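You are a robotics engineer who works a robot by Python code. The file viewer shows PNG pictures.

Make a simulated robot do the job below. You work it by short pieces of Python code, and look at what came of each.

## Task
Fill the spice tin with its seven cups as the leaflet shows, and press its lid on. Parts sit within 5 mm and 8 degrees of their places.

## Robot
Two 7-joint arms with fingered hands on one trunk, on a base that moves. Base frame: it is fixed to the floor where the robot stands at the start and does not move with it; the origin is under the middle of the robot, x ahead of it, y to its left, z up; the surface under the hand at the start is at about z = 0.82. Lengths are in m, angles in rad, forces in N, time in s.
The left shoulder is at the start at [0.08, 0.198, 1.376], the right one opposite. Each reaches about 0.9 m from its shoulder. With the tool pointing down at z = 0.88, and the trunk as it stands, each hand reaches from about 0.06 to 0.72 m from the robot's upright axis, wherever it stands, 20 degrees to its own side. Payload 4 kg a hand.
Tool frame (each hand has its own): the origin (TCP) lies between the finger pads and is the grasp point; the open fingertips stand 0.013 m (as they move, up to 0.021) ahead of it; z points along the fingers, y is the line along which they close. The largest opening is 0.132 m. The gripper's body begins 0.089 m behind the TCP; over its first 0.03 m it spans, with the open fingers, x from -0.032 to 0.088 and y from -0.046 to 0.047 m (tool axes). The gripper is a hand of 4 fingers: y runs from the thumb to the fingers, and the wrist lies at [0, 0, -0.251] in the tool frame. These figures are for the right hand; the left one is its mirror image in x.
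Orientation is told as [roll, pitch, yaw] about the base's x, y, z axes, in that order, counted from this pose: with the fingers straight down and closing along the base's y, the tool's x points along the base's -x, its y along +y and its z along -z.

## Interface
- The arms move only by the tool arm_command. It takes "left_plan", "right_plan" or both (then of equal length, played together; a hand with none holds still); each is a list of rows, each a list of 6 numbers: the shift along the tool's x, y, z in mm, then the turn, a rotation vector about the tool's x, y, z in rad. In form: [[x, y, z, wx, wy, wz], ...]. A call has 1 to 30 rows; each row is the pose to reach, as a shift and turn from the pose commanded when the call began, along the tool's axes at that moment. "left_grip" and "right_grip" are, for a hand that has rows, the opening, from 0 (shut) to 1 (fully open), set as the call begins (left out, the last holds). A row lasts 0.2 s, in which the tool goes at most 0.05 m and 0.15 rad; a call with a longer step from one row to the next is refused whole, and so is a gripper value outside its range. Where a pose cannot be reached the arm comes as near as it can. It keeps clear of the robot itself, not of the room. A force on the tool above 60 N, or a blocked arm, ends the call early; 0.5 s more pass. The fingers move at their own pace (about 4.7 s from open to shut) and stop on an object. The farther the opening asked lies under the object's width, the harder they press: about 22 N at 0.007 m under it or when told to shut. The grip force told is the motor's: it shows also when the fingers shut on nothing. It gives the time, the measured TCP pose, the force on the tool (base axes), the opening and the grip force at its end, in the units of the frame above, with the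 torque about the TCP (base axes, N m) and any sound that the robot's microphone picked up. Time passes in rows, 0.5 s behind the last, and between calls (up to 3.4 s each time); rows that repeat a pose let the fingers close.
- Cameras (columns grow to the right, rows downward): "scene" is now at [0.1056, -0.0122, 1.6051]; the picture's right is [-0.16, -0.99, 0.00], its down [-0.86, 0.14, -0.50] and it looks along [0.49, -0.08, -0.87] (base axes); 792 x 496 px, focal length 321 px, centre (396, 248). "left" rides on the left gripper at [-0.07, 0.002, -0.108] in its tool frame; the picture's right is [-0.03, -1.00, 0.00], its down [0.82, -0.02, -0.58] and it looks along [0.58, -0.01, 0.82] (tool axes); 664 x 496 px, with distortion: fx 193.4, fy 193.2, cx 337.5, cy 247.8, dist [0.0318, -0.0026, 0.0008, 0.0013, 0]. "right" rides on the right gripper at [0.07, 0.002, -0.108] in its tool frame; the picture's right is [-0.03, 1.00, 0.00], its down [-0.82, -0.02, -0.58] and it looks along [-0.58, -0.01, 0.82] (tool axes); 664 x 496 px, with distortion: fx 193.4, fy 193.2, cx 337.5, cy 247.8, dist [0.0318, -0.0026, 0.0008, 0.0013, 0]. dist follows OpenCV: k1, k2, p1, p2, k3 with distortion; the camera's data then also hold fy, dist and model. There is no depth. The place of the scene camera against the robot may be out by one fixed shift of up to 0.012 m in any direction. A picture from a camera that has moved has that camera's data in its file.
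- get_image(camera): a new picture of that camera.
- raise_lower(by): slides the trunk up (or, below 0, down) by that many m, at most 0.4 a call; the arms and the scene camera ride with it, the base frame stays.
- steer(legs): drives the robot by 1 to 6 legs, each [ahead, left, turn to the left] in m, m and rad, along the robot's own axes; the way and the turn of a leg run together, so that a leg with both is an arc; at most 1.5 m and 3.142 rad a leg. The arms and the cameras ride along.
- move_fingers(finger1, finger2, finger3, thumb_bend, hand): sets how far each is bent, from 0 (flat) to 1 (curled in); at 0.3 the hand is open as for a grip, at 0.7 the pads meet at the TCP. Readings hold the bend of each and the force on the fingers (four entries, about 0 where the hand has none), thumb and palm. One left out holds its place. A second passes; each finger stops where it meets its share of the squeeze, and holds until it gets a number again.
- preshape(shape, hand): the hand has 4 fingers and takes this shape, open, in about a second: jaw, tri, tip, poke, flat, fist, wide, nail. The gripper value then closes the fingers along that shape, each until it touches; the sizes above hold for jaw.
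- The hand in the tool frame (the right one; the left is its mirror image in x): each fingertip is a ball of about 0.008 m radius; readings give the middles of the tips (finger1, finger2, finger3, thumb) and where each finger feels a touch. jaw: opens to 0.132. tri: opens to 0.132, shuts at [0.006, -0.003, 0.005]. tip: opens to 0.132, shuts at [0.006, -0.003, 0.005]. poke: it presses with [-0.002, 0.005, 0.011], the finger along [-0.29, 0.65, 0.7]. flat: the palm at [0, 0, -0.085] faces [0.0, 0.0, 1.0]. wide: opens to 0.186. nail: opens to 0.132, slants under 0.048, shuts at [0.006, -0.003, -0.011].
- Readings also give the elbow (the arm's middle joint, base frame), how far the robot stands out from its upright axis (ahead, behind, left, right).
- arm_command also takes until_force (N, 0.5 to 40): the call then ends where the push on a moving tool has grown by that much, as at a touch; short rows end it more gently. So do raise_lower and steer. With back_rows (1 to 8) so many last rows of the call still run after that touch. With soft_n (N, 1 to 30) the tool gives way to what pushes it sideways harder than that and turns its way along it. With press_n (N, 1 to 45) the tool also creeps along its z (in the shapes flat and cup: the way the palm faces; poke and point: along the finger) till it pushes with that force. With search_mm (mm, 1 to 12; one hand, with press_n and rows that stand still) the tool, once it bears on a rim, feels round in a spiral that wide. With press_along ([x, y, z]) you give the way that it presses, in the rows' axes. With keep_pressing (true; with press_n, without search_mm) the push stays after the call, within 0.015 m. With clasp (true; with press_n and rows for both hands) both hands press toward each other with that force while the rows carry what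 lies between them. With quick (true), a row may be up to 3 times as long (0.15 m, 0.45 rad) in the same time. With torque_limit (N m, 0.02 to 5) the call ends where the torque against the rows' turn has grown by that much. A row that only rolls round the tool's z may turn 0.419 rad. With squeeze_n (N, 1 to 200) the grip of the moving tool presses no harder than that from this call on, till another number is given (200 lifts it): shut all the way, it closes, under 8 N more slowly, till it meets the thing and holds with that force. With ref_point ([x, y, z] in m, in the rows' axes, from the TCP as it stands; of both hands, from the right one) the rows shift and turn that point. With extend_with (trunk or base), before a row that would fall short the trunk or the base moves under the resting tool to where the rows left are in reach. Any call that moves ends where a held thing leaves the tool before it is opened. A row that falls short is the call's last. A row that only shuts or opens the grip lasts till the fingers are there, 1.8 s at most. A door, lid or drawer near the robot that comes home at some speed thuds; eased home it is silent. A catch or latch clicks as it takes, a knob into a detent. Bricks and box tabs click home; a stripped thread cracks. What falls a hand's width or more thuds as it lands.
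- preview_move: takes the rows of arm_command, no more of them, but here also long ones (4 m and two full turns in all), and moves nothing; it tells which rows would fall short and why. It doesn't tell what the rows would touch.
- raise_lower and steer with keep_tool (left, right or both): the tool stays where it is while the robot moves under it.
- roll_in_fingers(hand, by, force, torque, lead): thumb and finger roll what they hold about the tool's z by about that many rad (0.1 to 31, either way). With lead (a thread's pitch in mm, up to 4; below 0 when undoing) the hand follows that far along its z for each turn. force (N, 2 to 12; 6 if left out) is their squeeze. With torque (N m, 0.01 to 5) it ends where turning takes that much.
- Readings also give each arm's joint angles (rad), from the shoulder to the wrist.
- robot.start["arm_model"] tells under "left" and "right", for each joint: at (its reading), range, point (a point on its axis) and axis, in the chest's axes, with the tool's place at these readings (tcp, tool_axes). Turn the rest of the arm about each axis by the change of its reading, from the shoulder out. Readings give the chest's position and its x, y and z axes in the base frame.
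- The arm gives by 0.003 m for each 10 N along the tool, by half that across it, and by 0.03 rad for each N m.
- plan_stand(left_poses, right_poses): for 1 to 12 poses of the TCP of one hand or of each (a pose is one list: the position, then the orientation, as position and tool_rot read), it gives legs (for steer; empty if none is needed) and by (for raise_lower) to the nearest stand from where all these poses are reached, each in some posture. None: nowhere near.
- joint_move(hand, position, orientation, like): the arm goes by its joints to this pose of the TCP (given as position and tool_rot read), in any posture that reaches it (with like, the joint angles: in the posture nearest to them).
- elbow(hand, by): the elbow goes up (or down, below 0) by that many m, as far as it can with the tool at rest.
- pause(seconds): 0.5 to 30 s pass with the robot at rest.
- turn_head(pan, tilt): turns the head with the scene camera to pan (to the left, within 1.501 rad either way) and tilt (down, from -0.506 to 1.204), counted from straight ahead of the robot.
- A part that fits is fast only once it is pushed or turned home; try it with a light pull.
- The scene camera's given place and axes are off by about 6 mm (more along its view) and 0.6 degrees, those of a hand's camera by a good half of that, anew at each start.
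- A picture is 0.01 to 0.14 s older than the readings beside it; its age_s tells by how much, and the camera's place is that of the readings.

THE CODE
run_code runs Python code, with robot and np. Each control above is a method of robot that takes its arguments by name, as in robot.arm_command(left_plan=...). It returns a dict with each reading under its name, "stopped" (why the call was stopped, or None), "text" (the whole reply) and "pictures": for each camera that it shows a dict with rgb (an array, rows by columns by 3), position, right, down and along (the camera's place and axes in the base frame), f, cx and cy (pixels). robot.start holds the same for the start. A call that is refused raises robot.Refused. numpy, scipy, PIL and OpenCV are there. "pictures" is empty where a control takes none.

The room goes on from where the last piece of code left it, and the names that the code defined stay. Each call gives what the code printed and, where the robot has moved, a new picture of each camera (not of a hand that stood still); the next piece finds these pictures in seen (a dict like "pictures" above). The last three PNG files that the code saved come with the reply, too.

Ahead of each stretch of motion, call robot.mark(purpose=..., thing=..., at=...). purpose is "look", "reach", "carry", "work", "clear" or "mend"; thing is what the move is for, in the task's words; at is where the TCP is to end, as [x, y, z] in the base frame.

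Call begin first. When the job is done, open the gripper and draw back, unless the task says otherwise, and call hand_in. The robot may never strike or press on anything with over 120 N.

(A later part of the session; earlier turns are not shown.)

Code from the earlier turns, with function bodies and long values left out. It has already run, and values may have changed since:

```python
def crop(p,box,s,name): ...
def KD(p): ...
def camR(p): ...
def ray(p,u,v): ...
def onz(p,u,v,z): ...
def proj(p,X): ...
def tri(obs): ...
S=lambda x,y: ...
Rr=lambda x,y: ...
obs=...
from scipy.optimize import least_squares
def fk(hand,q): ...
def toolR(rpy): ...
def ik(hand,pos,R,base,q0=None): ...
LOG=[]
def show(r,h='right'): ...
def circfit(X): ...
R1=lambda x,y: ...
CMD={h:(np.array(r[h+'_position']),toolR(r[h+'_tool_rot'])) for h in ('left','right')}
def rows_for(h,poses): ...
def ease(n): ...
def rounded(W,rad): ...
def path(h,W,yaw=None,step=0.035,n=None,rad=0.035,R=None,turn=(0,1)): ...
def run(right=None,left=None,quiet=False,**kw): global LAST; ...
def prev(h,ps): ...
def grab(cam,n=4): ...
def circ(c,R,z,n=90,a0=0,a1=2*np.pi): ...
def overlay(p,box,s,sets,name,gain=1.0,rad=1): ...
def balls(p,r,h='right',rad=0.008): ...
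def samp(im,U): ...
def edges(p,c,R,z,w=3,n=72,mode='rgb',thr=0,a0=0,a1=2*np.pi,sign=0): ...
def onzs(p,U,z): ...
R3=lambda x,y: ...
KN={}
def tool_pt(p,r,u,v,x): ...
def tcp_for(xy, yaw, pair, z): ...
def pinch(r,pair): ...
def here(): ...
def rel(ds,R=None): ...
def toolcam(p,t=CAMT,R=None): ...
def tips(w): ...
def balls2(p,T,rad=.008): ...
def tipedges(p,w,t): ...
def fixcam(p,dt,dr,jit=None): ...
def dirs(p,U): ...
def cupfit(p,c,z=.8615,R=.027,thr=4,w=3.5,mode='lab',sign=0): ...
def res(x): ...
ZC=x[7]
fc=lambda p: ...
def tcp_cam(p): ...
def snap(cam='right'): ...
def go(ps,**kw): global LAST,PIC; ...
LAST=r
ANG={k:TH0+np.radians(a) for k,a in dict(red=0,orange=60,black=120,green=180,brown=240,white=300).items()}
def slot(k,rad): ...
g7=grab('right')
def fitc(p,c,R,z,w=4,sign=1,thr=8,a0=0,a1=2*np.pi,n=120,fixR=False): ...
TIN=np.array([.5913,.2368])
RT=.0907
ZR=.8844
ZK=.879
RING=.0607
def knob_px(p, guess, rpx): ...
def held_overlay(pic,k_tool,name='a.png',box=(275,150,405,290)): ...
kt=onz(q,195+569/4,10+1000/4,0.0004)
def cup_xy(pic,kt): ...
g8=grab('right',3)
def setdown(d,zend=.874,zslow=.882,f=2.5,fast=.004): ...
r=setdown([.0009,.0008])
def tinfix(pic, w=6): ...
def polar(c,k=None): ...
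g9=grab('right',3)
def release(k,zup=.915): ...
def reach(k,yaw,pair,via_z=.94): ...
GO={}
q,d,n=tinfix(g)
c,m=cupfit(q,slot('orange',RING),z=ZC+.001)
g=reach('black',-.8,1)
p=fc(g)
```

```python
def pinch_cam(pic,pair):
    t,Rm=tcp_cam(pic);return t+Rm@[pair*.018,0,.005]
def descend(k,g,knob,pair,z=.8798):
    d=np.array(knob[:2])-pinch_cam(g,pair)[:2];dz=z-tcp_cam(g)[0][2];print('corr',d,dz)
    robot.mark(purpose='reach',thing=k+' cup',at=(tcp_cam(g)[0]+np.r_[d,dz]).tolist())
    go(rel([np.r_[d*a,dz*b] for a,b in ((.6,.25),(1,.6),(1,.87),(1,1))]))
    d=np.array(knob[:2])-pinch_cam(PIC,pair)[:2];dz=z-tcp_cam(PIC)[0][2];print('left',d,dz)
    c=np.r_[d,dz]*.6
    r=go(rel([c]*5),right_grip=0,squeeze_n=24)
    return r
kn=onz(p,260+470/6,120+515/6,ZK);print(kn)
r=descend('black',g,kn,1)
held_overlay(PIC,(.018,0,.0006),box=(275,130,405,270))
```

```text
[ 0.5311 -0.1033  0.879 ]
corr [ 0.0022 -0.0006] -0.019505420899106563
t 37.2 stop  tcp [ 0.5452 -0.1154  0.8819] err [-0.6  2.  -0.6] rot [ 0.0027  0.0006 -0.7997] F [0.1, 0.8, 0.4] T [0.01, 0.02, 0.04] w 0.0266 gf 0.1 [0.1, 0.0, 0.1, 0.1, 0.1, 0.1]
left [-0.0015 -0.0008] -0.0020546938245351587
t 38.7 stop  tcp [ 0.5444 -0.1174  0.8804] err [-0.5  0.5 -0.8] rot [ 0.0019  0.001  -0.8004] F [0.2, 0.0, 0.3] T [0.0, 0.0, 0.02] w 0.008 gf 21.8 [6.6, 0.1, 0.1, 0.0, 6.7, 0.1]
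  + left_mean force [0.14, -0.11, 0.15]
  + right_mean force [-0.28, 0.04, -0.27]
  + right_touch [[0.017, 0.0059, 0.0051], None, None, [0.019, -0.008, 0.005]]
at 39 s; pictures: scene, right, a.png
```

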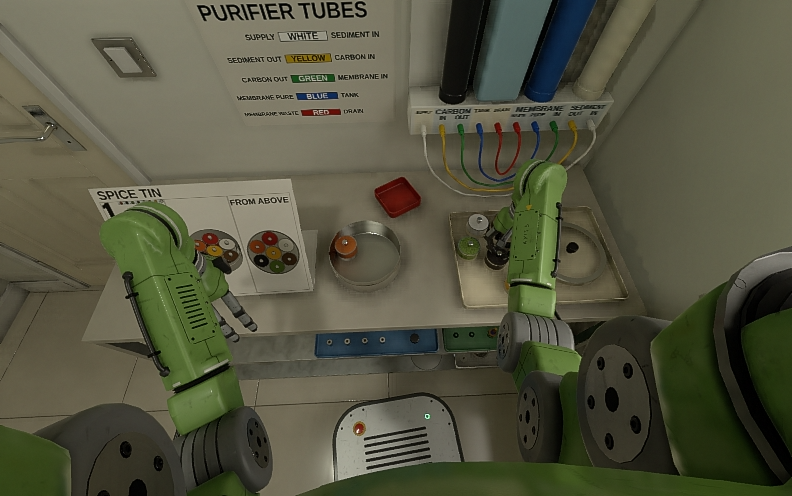

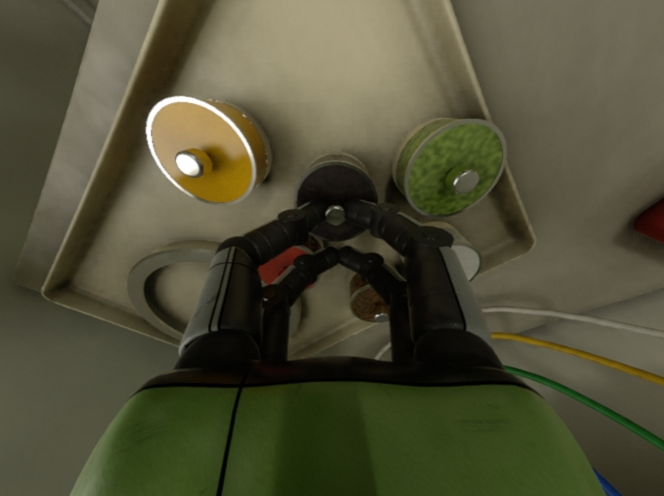

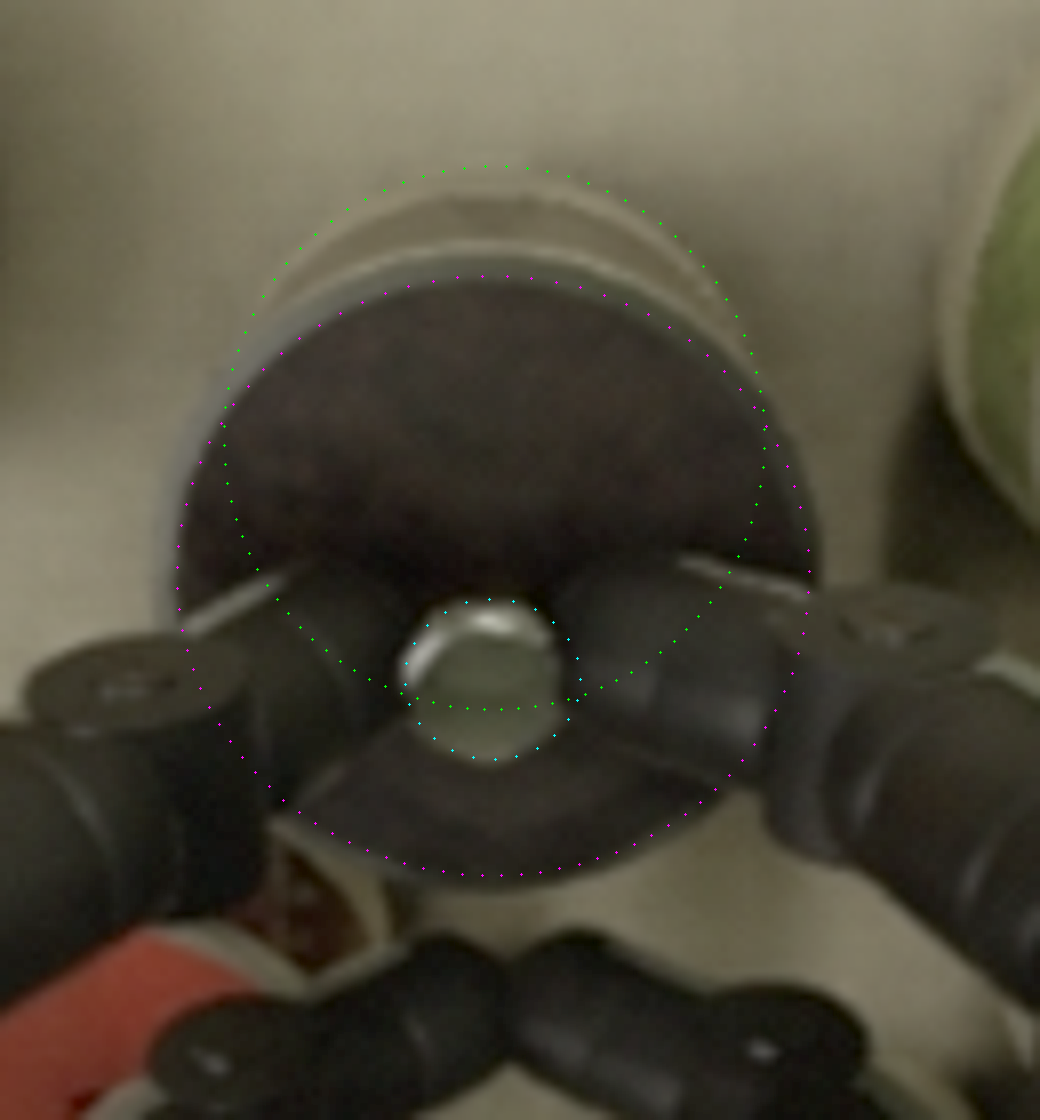

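```python
def slot2(k,rad,da): return TIN+rad*np.array([np.cos(ANG[k]+np.radians(da)),np.sin(ANG[k]+np.radians(da))])
def ease(n):
    t=np.arange(1,n+1)/n;return 0.15*t+0.85*(0.5-0.5*np.cos(np.pi*t))
def carry(k,xy,yaw,pair,z,final,top=.985,rad=.05,**kw):
    p0=CMD['right'][0];tg=tcp_for(xy,yaw,pair,z)
    ps=path('right',[[p0[0],p0[1],top],[tg[0],tg[1],top],tg],yaw=yaw,step=.036,rad=rad);t=prev('right',ps)
    if 'short' in t: print(t);return None
    robot.mark(purpose='carry',thing=k+' cup',at=tcp_for(final,yaw,pair,.881).tolist())
    go(ps,**kw);return grab('right',3)
def where(g,kt,k,name='a.png'):
    q,d,n=tinfix(g);c=cup_xy(g,kt)+d[:2];print('tinfix',d,n,'cup',c,polar(c,k),'tcpz',tcp_cam(g)[0][2]+d[2])
    t,Rm=tcp_cam(g);K=t+d+Rm@kt
    overlay(q,(150,60,530,330),3.5,[circ(TIN,RT,ZR,200),np.r_[circ(K,.007,K[2],24),circ(K,.0274,K[2]-.014),circ(K,.029,K[2]-.053)]]+[circ(v,.0274,ZC+.001) for v in PL.values()],name,1.5)
    return c
PL={'orange':np.array([.627,.2859])}
kt=np.array([.018,-.0007,.001])
g=carry('black',slot2('black',.052,10),-.8,1,.89,slot('black',RING))
if g: c=where(g,kt,'black')
```

```text
(resync) t 42.1 stop stopped in row 14 (right hand): the held thing left the tool tcp [0.5676 0.194  0.9818] err [ -7.4 -73.1  91.8] rot [ 0.0002 -0.0006 -0.8004] F [0.2, -0.9, -0.3] T [0.04, 0.01, -0.03] w 0.0001 gf 5.1 [0.0, 0.0, 0.0, 0.1, 0.1, 0.0]
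tinfix [-0.0022 -0.0023 -0.0015] 124 cup [0.5523 0.2041] r 50.8 mm, ang 106.3 deg tcpz 0.9803035623803106
at 42 s; pictures: scene, right, a.png
```

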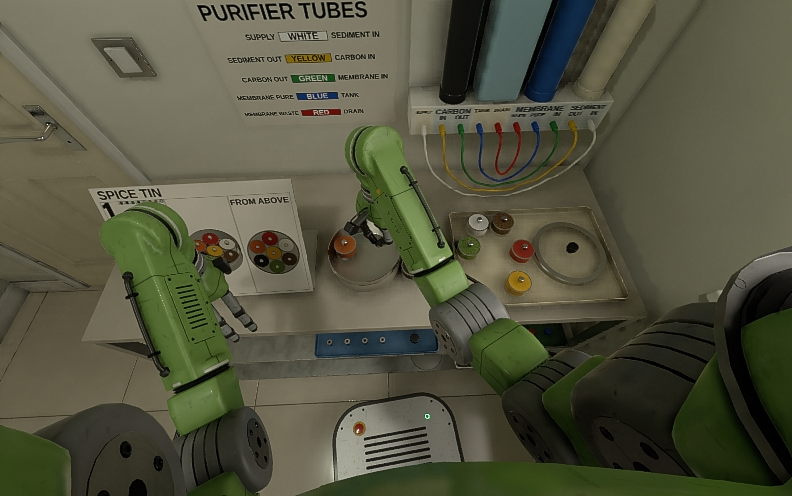

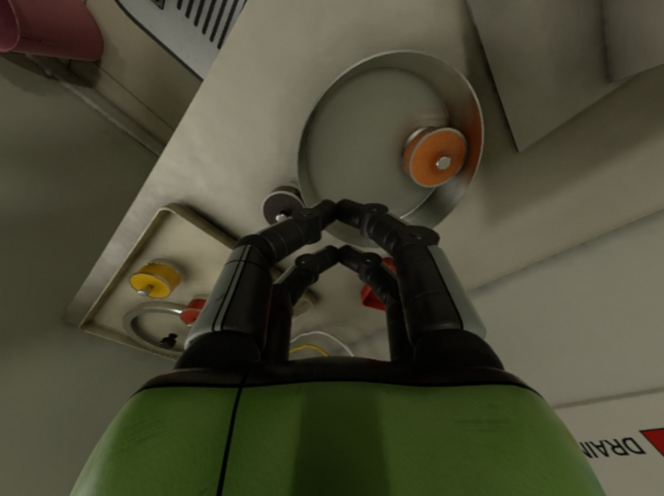

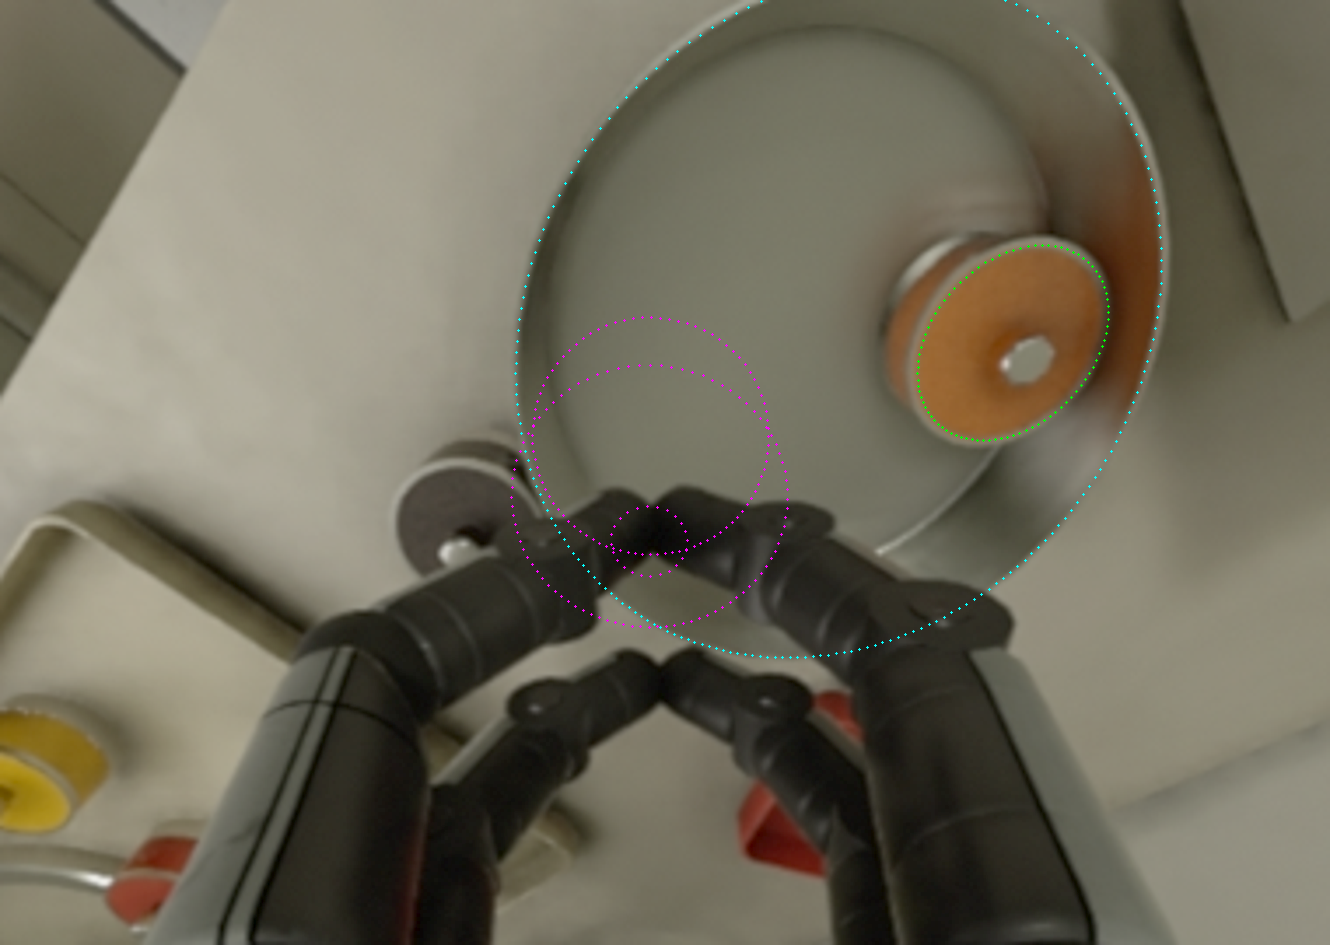

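```python
print(LAST['text'])
for r_ in LOG[3:]: print(r_['clock'],r_['right_width'],r_['right_grasp_force'],r_['right_bend'],r_['right_finger forces'],r_['right_fingertips'])
gD=grab('right',4);p=fc(gD)
print(fitc(p,TIN,RT,ZR,w=6,n=180)[:2],cupfit(p,PL['orange'],z=ZC+.001),cupfit(p,KN['yellow'],z=ZC))
kb=onz(p,150+457/3.5,60+552/3.5,.876);print(kb)
overlay(p,(240,160,340,250),10,[circ(kb,.029,.862),circ(kb,.029,.823),circ(kb,.007,.876,20)],'a.png',1.5)
crop(snap('left'),(250,220,420,365),6,'b.png')
```

```text
clock: 42.1
left_position: [0.4567, 0.5188, 0.9806]
left_tool_rot: [0.003, 0.004, 2.004]
left_contact_force: [0.2, -0.3, -0.4]
left_torque: [0.0, -0.03, -0.05]
left_width: 0.1318
left_grasp_force: 0.1
left_shape: jaw
left_bend: [0.3, 0.3, 0.3, 0.3]
left_finger forces: [0.0, 0.0, 0.0, 0.1, 0.0, 0.0]
left_fingertips: [[-0.0183, 0.0741, 0.0052], [0.0186, 0.074, 0.0059], [0.0185, -0.0722, 0.0054], [-0.0174, -0.0743, 0.0054]]
left_joint angles: [0.304, -0.702, 1.414, 1.269, 2.066, 2.618, -0.953]
left_elbow: [0.1734, 0.4302, 1.1442]
right_position: [0.5665, 0.194, 0.9811]
right_tool_rot: [0.001, 0.0, -0.801]
right_contact_force: [0.2, -0.9, -0.3]
right_torque: [0.04, 0.01, -0.03]
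right_width: 0.0001
right_grasp_force: 5.1
right_shape: tip
right_bend: [0.7, 0.7, 0.7, 0.7]
right_finger forces: [0.0, 0.0, 0.0, 0.1, 0.1, 0.0]
right_fingertips: [[0.018, 0.0061, 0.0059], [-0.0189, 0.0057, 0.0054], [-0.0174, -0.0072, 0.0065], [0.0189, -0.0072, 0.0062]]
right_joint angles: [-0.377, 0.091, 0.724, 1.25, 1.833, 2.875, 1.443]
right_elbow: [0.299, 0.0873, 1.1211]
right joints allow a turn about the tool's z of: [1.396, -5.061]
trunk travel left (down, up): [-0.786, 0.054]
robot x, y, heading: [0.0687, 0.2247, 0.003]
stands out: [0.559, 0.275, 0.383, 0.285]
chest position: [0.0704, 0.2254, 1.376]
chest axes: [[1.0, 0.0038, -0.0017], [-0.0038, 1.0, -0.0002], [0.0017, 0.0002, 1.0]]
head pan, tilt: [-0.162, 1.049]
stopped in row 14 (right hand): the held thing left the tool; the commanded pose is now the measured one
12.9 0.0005 9.1 [0.7, 0.67, 0.66, 0.7] [0.0, 0.7, 2.7, 0.1, 0.1, 0.0] [[0.0173, 0.0073, 0.0049], [-0.018, 0.0125, 0.0065], [-0.0181, -0.0143, 0.0064], [0.0179, -0.007, 0.006]]
15.3 0.0059 2.7 [0.71, 0.67, 0.66, 0.68] [0.0, 4.3, 4.3, 0.1, 0.1, 0.0] [[0.0179, 0.0058, 0.0046], [-0.0177, 0.0113, 0.0059], [-0.0185, -0.0143, 0.0058], [0.0177, -0.0082, 0.0036]]
21.1 0.0079 2.3 [0.72, 0.68, 0.67, 0.68] [0.0, 8.9, 9.0, 0.0, 0.0, 0.1] [[0.0177, 0.0059, 0.0031], [-0.0177, 0.011, 0.0063], [-0.0178, -0.013, 0.0048], [0.0175, -0.0072, 0.003]]
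26.1 0.0081 21.9 [0.71, 0.68, 0.67, 0.68] [0.0, 6.4, 6.2, 0.0, 0.0, 0.0] [[0.0179, 0.006, 0.0033], [-0.0178, 0.0119, 0.0059], [-0.0172, -0.0133, 0.0061], [0.0179, -0.0075, 0.0021]]
29.7 0.0088 2.8 [0.71, 0.68, 0.67, 0.67] [0.0, 4.4, 4.6, 0.0, 0.1, 0.0] [[0.0172, 0.0078, 0.0041], [-0.0181, 0.0123, 0.0048], [-0.0182, -0.0128, 0.0057], [0.0174, -0.0102, 0.0044]]
32.4 0.0267 0.1 [0.62, 0.62, 0.62, 0.62] [0.0, 0.0, 0.1, 0.0, 0.0, 0.0] [[0.0184, 0.0224, 0.0057], [-0.0192, 0.022, 0.0048], [-0.0173, -0.021, 0.0052], [0.0176, -0.0209, 0.0048]]
36.1 0.0266 0.0 [0.62, 0.62, 0.62, 0.62] [0.0, 0.0, 0.0, 0.0, 0.1, 0.0] [[0.0184, 0.0224, 0.0057], [-0.0192, 0.022, 0.0048], [-0.0173, -0.021, 0.0052], [0.0176, -0.0209, 0.0048]]
37.2 0.0266 0.1 [0.62, 0.62, 0.62, 0.62] [0.1, 0.0, 0.1, 0.1, 0.1, 0.1] [[0.0184, 0.0224, 0.0057], [-0.0192, 0.022, 0.0048], [-0.0173, -0.021, 0.0052], [0.0176, -0.0209, 0.0048]]
38.7 0.008 21.8 [0.68, 0.71, 0.71, 0.66] [6.6, 0.1, 0.1, 0.0, 6.7, 0.1] [[0.0187, 0.0105, 0.0056], [-0.0178, 0.0063, 0.0033], [-0.0187, -0.0072, 0.0045], [0.0173, -0.0147, 0.0048]]
42.1 0.0001 5.1 [0.7, 0.7, 0.7, 0.7] [0.0, 0.0, 0.0, 0.1, 0.1, 0.0] [[0.018, 0.0061, 0.0059], [-0.0189, 0.0057, 0.0054], [-0.0174, -0.0072, 0.0065], [0.0189, -0.0072, 0.0062]]
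(array([0.5941, 0.2391, 0.0914]), 128) (array([0.629 , 0.2876, 0.0269]), 72) (array([ 0.4542, -0.1369,  0.0272]), 59)
[0.5399 0.12   0.876 ]
at 42 s; pictures: a.png, b.png
```

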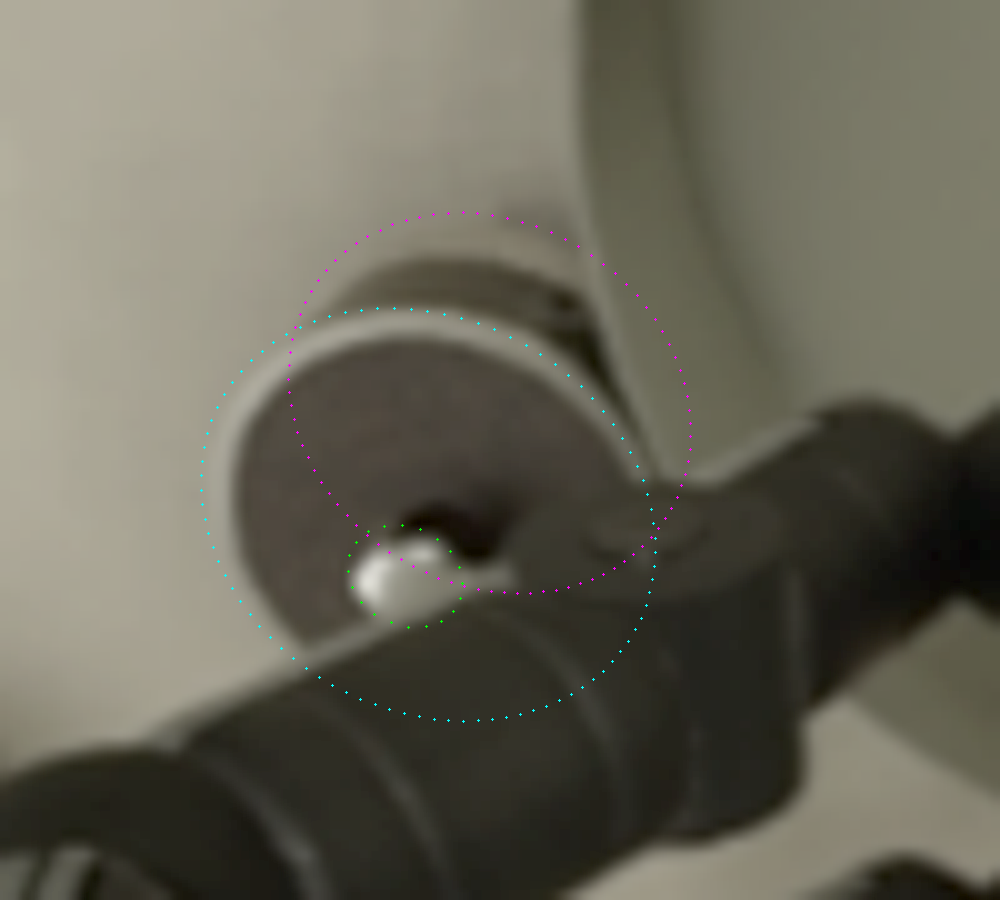

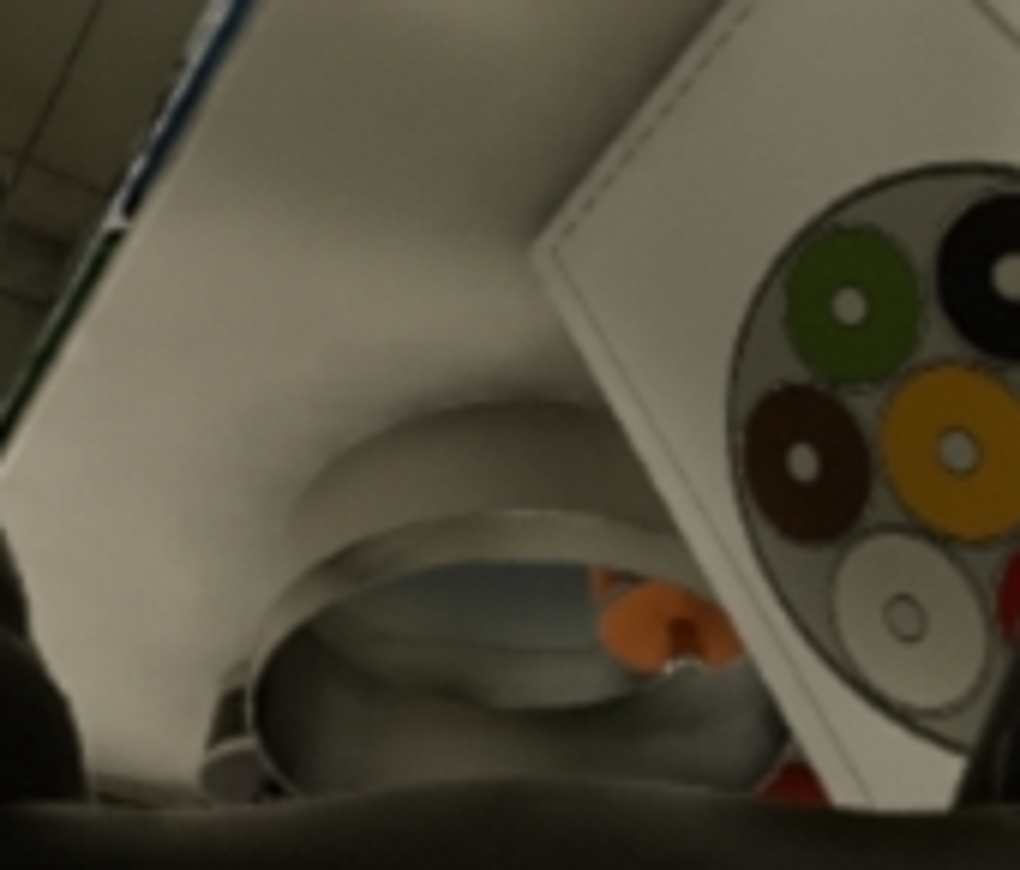

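```python
KN['black']=np.array([.539,.119,.876])
tg=tcp_for(KN['black'],-1.1,1,.903)
ps=path('right',[tg+[0,0,.035],tg],yaw=-1.1,n=8);t=prev('right',ps);print(t)
robot.mark(purpose='mend',thing='black cup',at=tg.tolist())
go(ps,right_grip=.19,squeeze_n=200)
g=grab('right',3);p=fc(g)
print(fitc(p,TIN,RT,ZR,w=8,n=180)[:2])
overlay(p,(260,120,420,270),6,[circ(KN['black'],.0274,.862),circ(KN['black'],.007,.876,24)],'b.png',1.5)
```

```text
every row is in reach
t 44.4 stop  tcp [0.5471 0.1042 0.9029] err [-0.   1.2 -0.1] rot [-0.0013 -0.0006 -1.1006] F [0.3, -0.2, 0.6] T [0.02, 0.01, -0.04] w 0.0248 gf 0.2 [0.1, 0.0, 0.0, 0.0, 0.0, 0.1]
(array([0.5936, 0.2407, 0.0911]), 51)
at 44 s; pictures: scene, right, b.png
```

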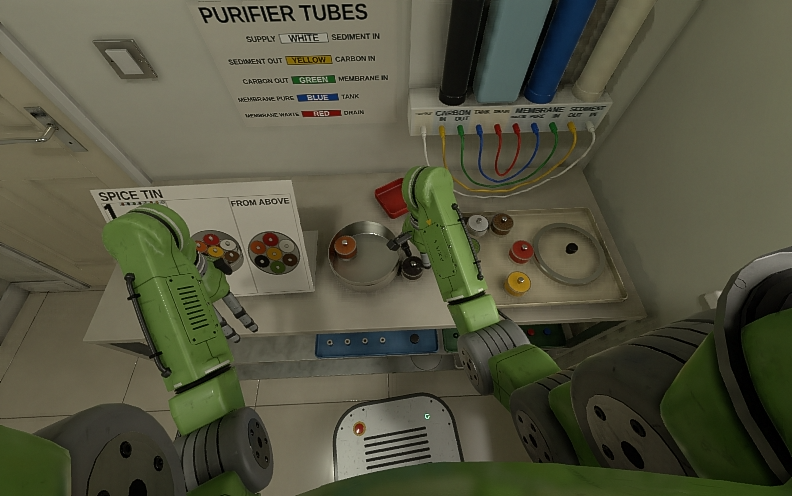

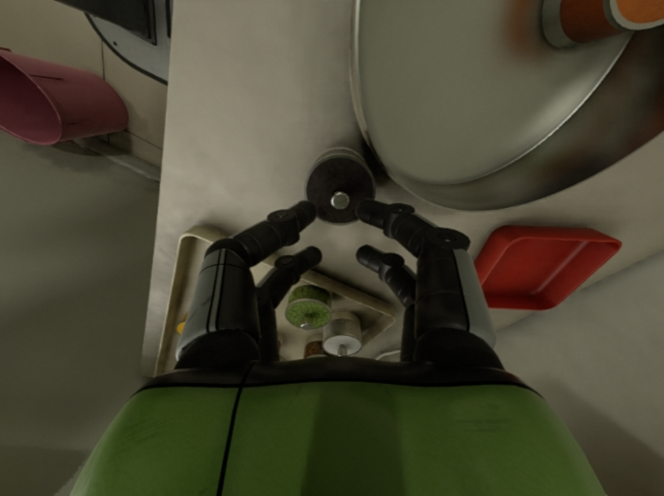

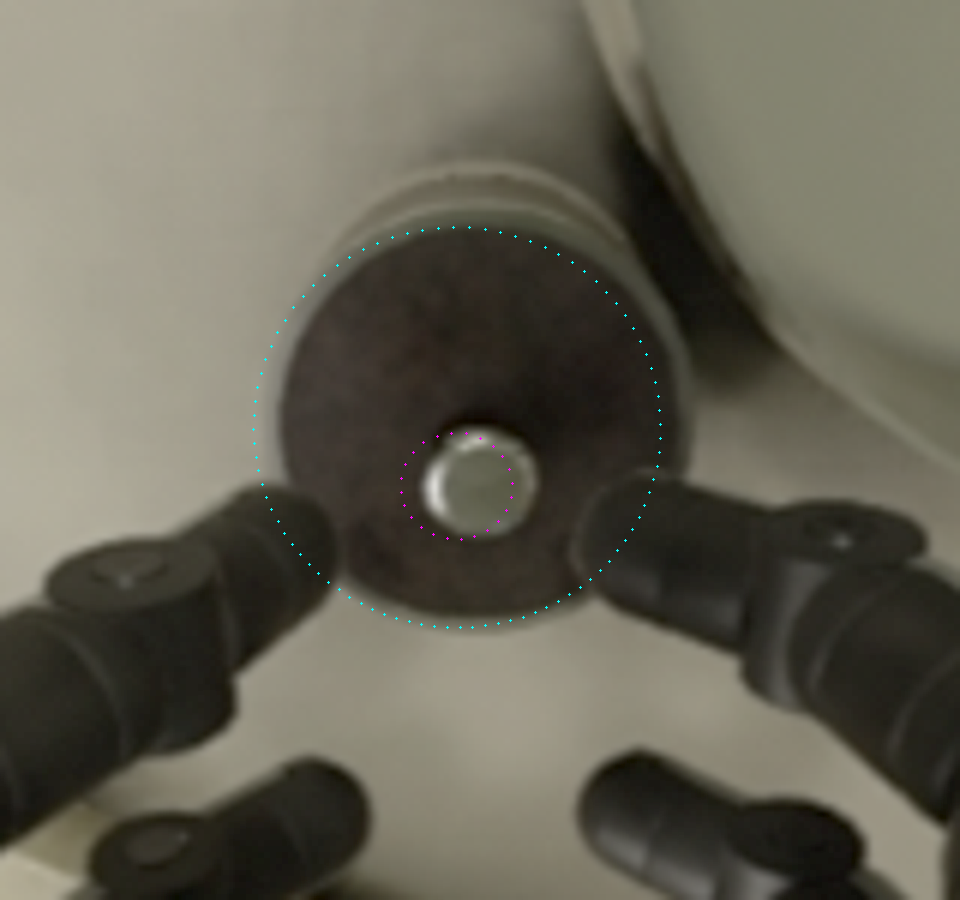

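```python
def touchdown(g,knob,pair,ztouch,f=2.5):
    d=np.array(knob[:2])-pinch_cam(g,pair)[:2];z=tcp_cam(g)[0][2];print('corr',d)
    zs=[];zz=z
    while zz>ztouch-.005:
        zz-=min(.005,max(.0013,(zz-ztouch-.002)*.7));zs.append(zz)
    r=go(rel([np.r_[d*min(1,(i+1)/2),q-z] for i,q in enumerate(zs)]),until_force=f)
    print('left',np.array(knob[:2])-pinch_cam(PIC,pair)[:2]);return r
kn=onz(p,260+481/6,120+482/6,.876);print(kn)
robot.mark(purpose='mend',thing='black cup',at=tcp_for(kn,-1.1,1,.875).tolist())
r=touchdown(g,kn,1,.875)
held_overlay(grab('right',3),(.018,0,-.0005),box=(275,130,405,270))
```

```text
[0.5415 0.121  0.876 ]
corr [0.0025 0.0008]
(resync) t 47.1 stop stopped in row 11 (right hand): the force on the tool change tcp [0.5509 0.1044 0.8748] err [1.3 0.7 5.1] rot [ 0.0006 -0.0001 -1.1001] F [0.1, -1.0, -0.1] T [0.01, 0.0, 0.03] w 0.0245 gf 0.1 [0.4, 0.1, 0.1, 0.0, 0.7, 0.0]
  + right_touch [[0.0195, 0.0195, 0.0137], None, None, [0.0202, -0.0221, 0.0134]]
left [-0.0013  0.0005]
at 47 s; pictures: scene, right, a.png
```

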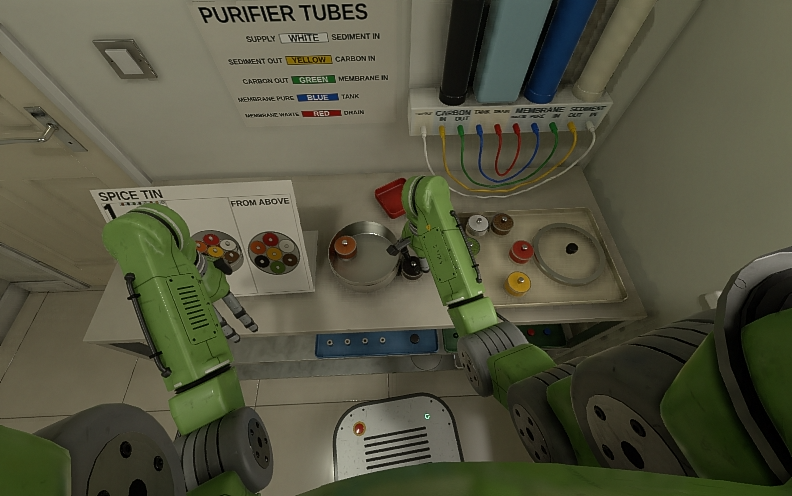

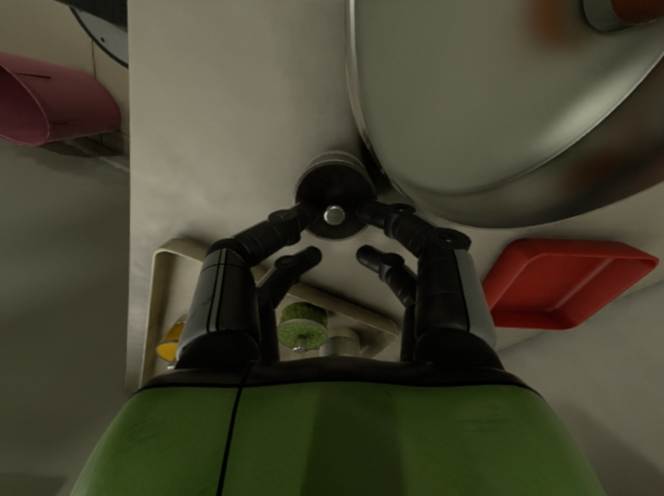

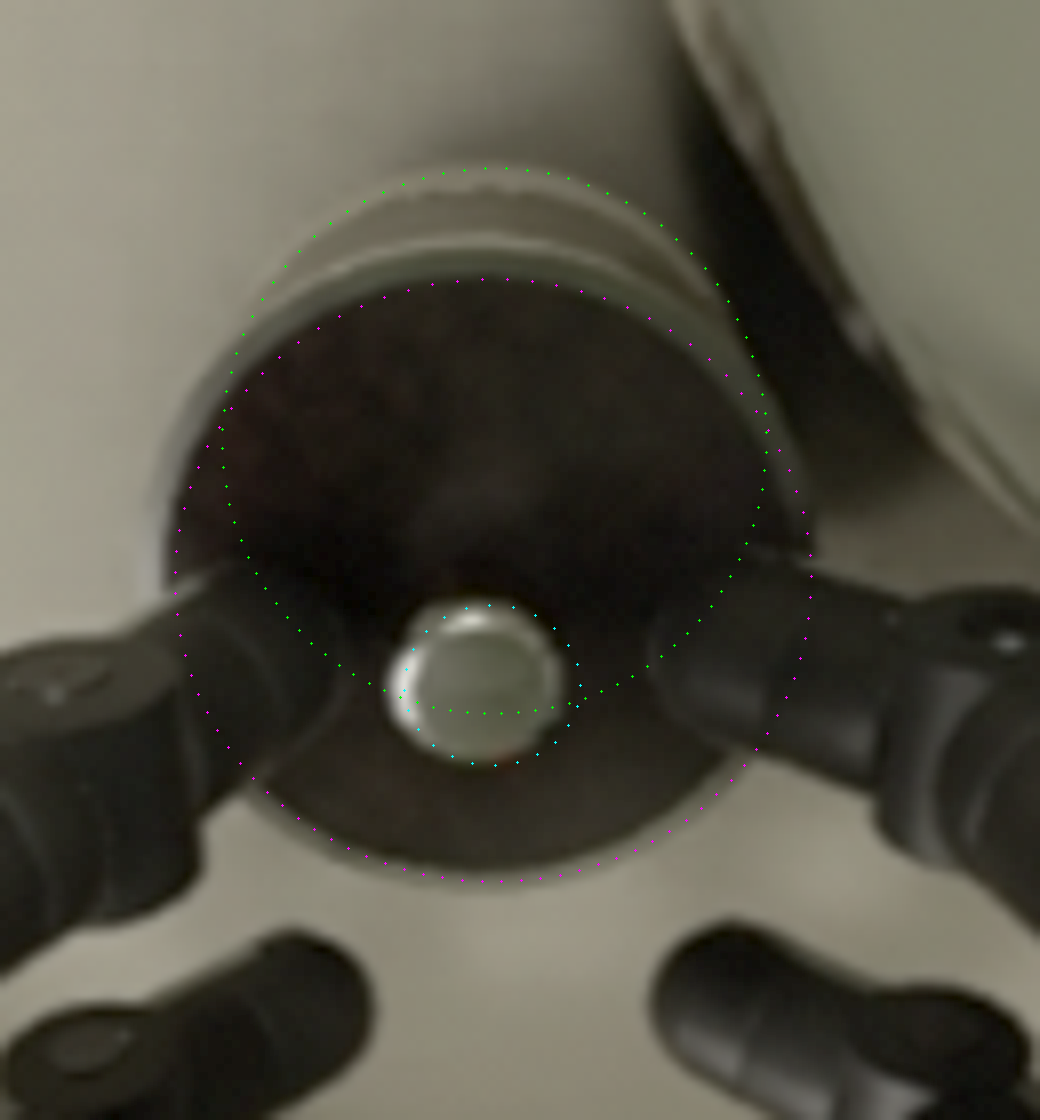

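```python
def ff(r): print(r['clock'],'w',r['right_width'],'gf',r['right_grasp_force'],r['right_bend'],r['right_finger forces'][:5],'F',r.get('right_mean force'),[t for t in r['right_fingertips']],[t for t in (r.get('right_touch') or []) if t])
r=go(rel([[-.0005,-.0002,0]]*4),right_grip=.055);ff(r)
for i in range(4):
    r=robot.pause(seconds=.5);ff(r)
held_overlay(grab('right',3),(.018,0,-.0005),box=(275,130,405,270))
```

```text
t 49.0 stop  tcp [0.5509 0.1044 0.8746] err [ 0.5  0.2 -0.2] rot [ 0.001  -0.0025 -1.1008] F [-0.2, -0.5, -0.2] T [0.02, -0.04, -0.02] w 0.0085 gf 2.9 [3.4, 0.0, 0.0, 0.0, 3.4, 0.0]
  + left_mean force [-0.03, -0.16, -0.16]
  + right_mean force [-0.22, 0.28, 0.04]
  + right_touch [[0.0178, 0.0081, 0.0059], None, None, [0.0191, -0.0059, 0.0047]]
49.0 w 0.0085 gf 2.9 [0.67, 0.7, 0.71, 0.67] [3.4, 0.0, 0.0, 0.0, 3.4] F [-0.22, 0.28, 0.04] [[0.0176, 0.0142, 0.0046], [-0.0181, 0.0078, 0.0043], [-0.0187, -0.0049, 0.0034], [0.0174, -0.0122, 0.0048]] [[0.0178, 0.0081, 0.0059], [0.0191, -0.0059, 0.0047]]
49.5 w 0.008 gf 2.3 [0.67, 0.7, 0.71, 0.68] [2.5, 0.0, 0.0, 0.0, 2.5] F [0.21, -0.11, 0.43] [[0.0176, 0.0142, 0.0046], [-0.0181, 0.0078, 0.0043], [-0.0185, -0.007, 0.0049], [0.0174, -0.0122, 0.0048]] [[0.0183, 0.0071, 0.005], [0.0192, -0.006, 0.0066]]
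50.0 w 0.0084 gf 2.5 [0.66, 0.7, 0.71, 0.68] [2.1, 0.0, 0.0, 0.1, 2.2] F [0.48, 0.48, 0.25] [[0.0176, 0.0142, 0.0046], [-0.0169, 0.0089, 0.0046], [-0.0173, -0.0058, 0.0025], [0.0174, -0.0122, 0.0048]] [[0.0173, 0.0084, 0.005], [0.0185, -0.0059, 0.0047]]
50.6 w 0.0086 gf 3.5 [0.67, 0.7, 0.71, 0.67] [3.0, 0.0, 0.1, 0.1, 2.9] F [-0.08, 0.15, -0.04] [[0.0176, 0.0142, 0.0046], [-0.018, 0.0084, 0.0043], [-0.0173, -0.0058, 0.0025], [0.0174, -0.0122, 0.0048]] [[0.0175, 0.0082, 0.0051], [0.0189, -0.0057, 0.0049]]
51.1 w 0.008 gf 3.9 [0.67, 0.71, 0.71, 0.67] [4.0, 0.1, 0.0, 0.1, 4.3] F [0.44, 0.19, 0.01] [[0.0176, 0.0142, 0.0046], [-0.018, 0.0084, 0.0043], [-0.0173, -0.0061, 0.004], [0.0174, -0.0122, 0.0048]] [[0.0182, 0.0079, 0.005], [0.0188, -0.0057, 0.0056]]
at 51 s; pictures: scene, right, a.png
```

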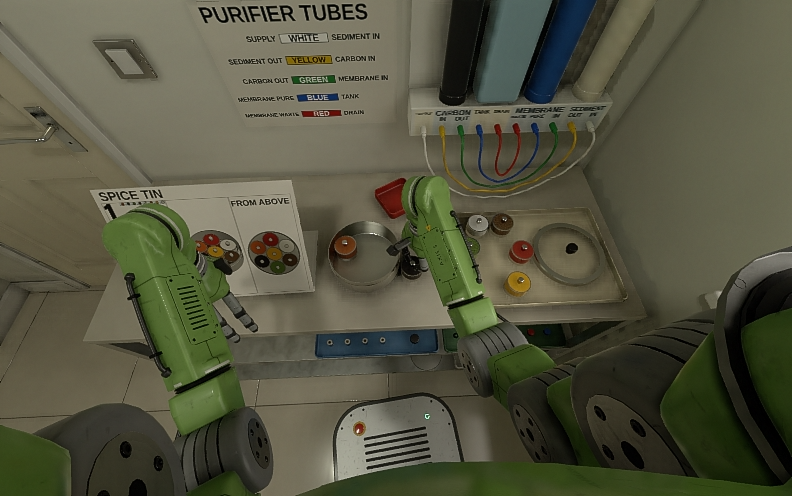

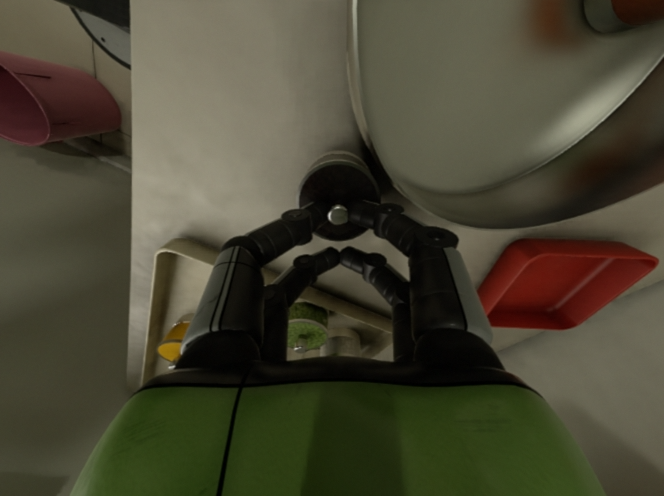

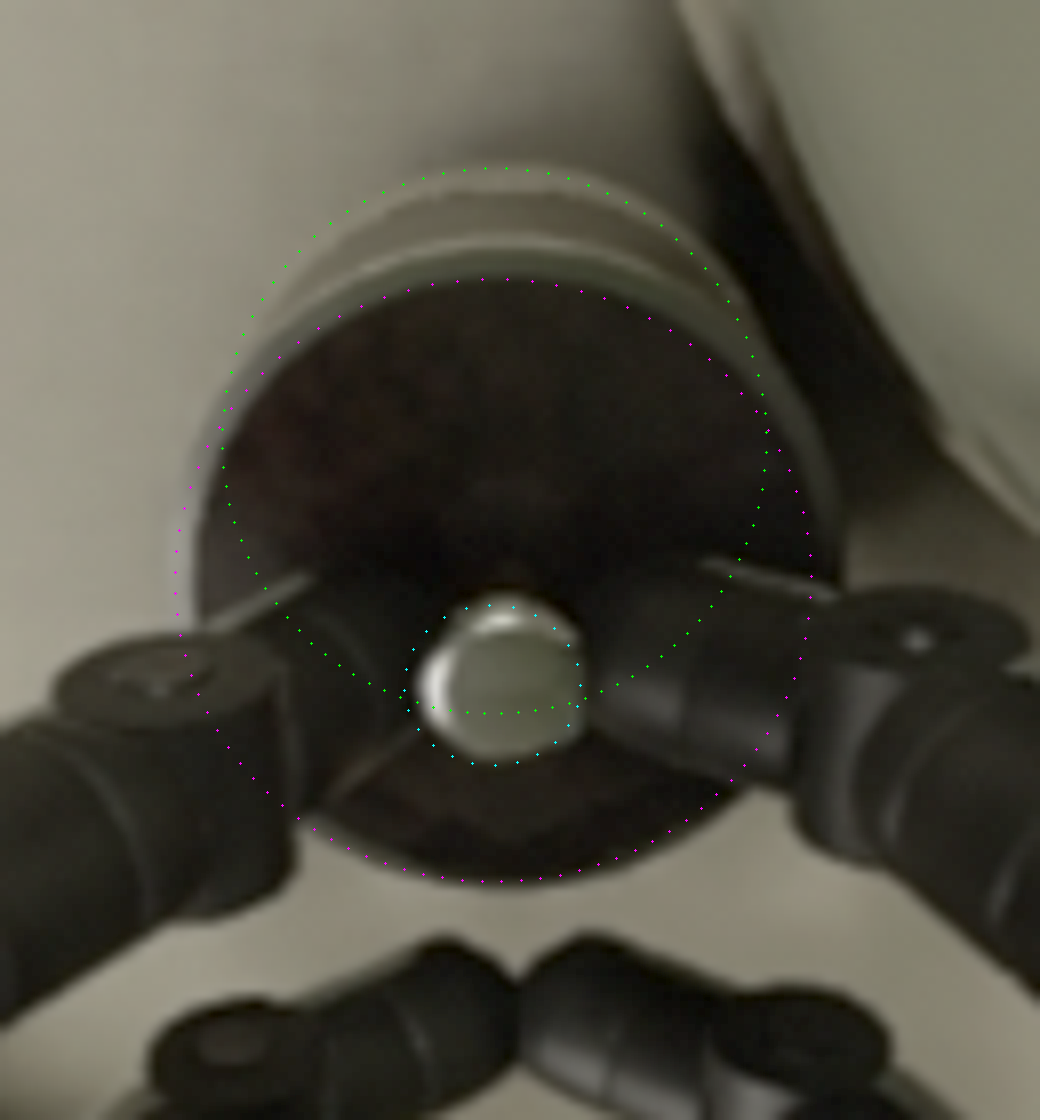

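```python
r=robot.move_fingers(finger1=.74,thumb_bend=.74,finger2=.65,finger3=.65,hand='right');ff(r);print(r['text'].split('head pan')[1])
for i in range(3):
    r=robot.pause(seconds=.5);ff(r)
held_overlay(grab('right',3),(.018,0,-.0005),box=(275,130,405,270))
```

```text
52.0 w 0.0092 gf 10.0 [0.65, 0.65, 0.65, 0.7] [10.4, 0.1, 0.0, 0.0, 10.6] F [-0.2, -0.3, 0.69] [[0.0187, 0.0162, 0.0057], [-0.0183, 0.0162, 0.0058], [-0.0175, -0.0156, 0.0056], [0.0175, -0.0074, 0.0057]] [[0.018, 0.011, 0.0056], [0.0187, -0.0029, 0.0052]]
, tilt: [-0.162, 1.049]
52.5 w 0.0092 gf 10.3 [0.65, 0.65, 0.65, 0.7] [10.4, 0.0, 0.1, 0.1, 10.5] F [-0.56, -0.08, 0.29] [[0.0187, 0.0162, 0.0057], [-0.0183, 0.0162, 0.0058], [-0.0175, -0.0156, 0.0056], [0.0175, -0.0074, 0.0057]] [[0.0181, 0.0113, 0.0053], [0.0188, -0.0031, 0.0049]]
53.0 w 0.0092 gf 10.7 [0.65, 0.65, 0.65, 0.7] [10.3, 0.0, 0.1, 0.0, 10.6] F [-0.43, -0.08, 0.42] [[0.0187, 0.0162, 0.0057], [-0.0183, 0.0162, 0.0058], [-0.0175, -0.0156, 0.0056], [0.0175, -0.0074, 0.0057]] [[0.0182, 0.0116, 0.0068], [0.0194, -0.0029, 0.005]]
53.5 w 0.0092 gf 10.1 [0.65, 0.65, 0.65, 0.7] [10.4, 0.0, 0.1, 0.0, 10.6] F [0.08, -0.51, 0.31] [[0.0187, 0.0162, 0.0057], [-0.0183, 0.0162, 0.0058], [-0.0175, -0.0156, 0.0056], [0.0175, -0.0074, 0.0057]] [[0.0182, 0.0115, 0.0062], [0.0194, -0.0027, 0.0051]]
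at 54 s; pictures: scene, a.png
```

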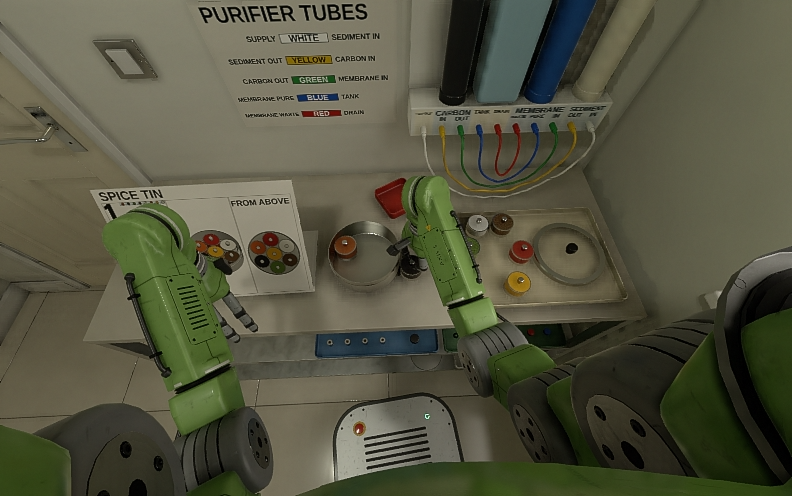

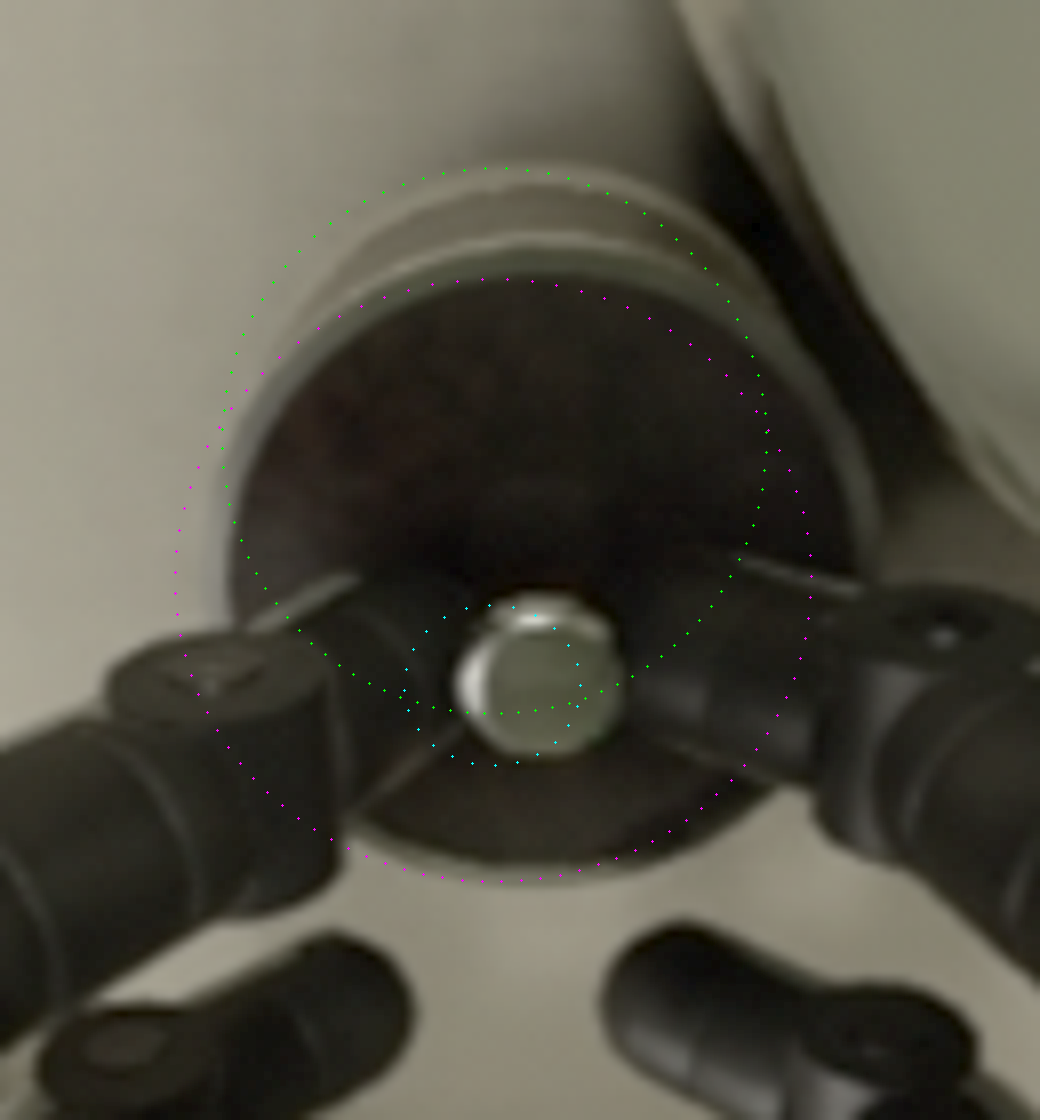

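```python
sh=np.array([.0022,.0028]);TIN=TIN+sh;PL['orange']=PL['orange']+sh
kt=np.array([.0185,.004,0.0])
def tcp_kt(xy,yaw,kt,z):
    o=toolR([0,0,yaw])@np.array(kt);return np.r_[np.array(xy[:2])-o[:2],z]
def holding(r,pair):
    f=r['right_finger forces'];return (min(f[0],f[4]) if pair>0 else min(f[1],f[2]))>6
robot.mark(purpose='carry',thing='black cup',at=tcp_kt(slot('black',RING),-1.1,kt,.88).tolist())
r=go(rel([[0,0,.002],[-.0005,-.001,.006],[-.001,-.002,.012]]));ff(r)
if holding(r,1):
    p0=CMD['right'][0];tg=tcp_kt(slot2('black',.052,10),-1.1,kt,.89)
    ps=path('right',[[p0[0]-.002,p0[1]-.005,.957],[tg[0],tg[1]-.004,.955],tg],step=.022,rad=.025);t=prev('right',ps);print(t,len(ps))
    if 'short' not in t:
        r=go(ps);ff(r);g=grab('right',3);c=where(g,kt,'black')
```

```text
t 54.6 stop  tcp [0.5489 0.102  0.8854] err [-0.5 -0.2 -1.4] rot [-0.0004 -0.0004 -1.1019] F [-0.2, 0.6, -0.6] T [-0.03, -0.02, 0.01] w 0.0092 gf 9.9 [10.3, 0.0, 0.0, 0.0, 10.2, 0.0]
  + right_touch [[0.0179, 0.0112, 0.0058], None, None, [0.0186, -0.0034, 0.006]]
54.6 w 0.0092 gf 9.9 [0.65, 0.65, 0.65, 0.7] [10.3, 0.0, 0.0, 0.0, 10.2] F None [[0.0187, 0.0162, 0.0057], [-0.0183, 0.0162, 0.0058], [-0.0175, -0.0156, 0.0056], [0.0175, -0.0074, 0.0057]] [[0.0179, 0.0112, 0.0058], [0.0186, -0.0034, 0.006]]
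every row is in reach 18
t 59.2 stop  tcp [0.5692 0.2634 0.8903] err [-0.2 -1.2  0.3] rot [-0.0004 -0.0018 -1.1012] F [0.1, -0.3, -0.7] T [-0.01, -0.02, -0.01] w 0.0092 gf 10.7 [10.3, 0.1, 0.1, 0.0, 10.3, 0.0]
  + right_touch [[0.0184, 0.011, 0.0061], None, None, [0.019, -0.0036, 0.0055]]
59.2 w 0.0092 gf 10.7 [0.65, 0.65, 0.65, 0.7] [10.3, 0.1, 0.1, 0.0, 10.3] F None [[0.0187, 0.0162, 0.0057], [-0.0183, 0.0162, 0.0058], [-0.0175, -0.0156, 0.0056], [0.0175, -0.0074, 0.0057]] [[0.0184, 0.011, 0.0061], [0.019, -0.0036, 0.0055]]
tinfix [-0.0003 -0.0002 -0.0017] 116 cup [0.5641 0.2814] r 51.1 mm, ang 11.4 deg tcpz 0.8886718205963667
at 59 s; pictures: scene, right, a.png
```

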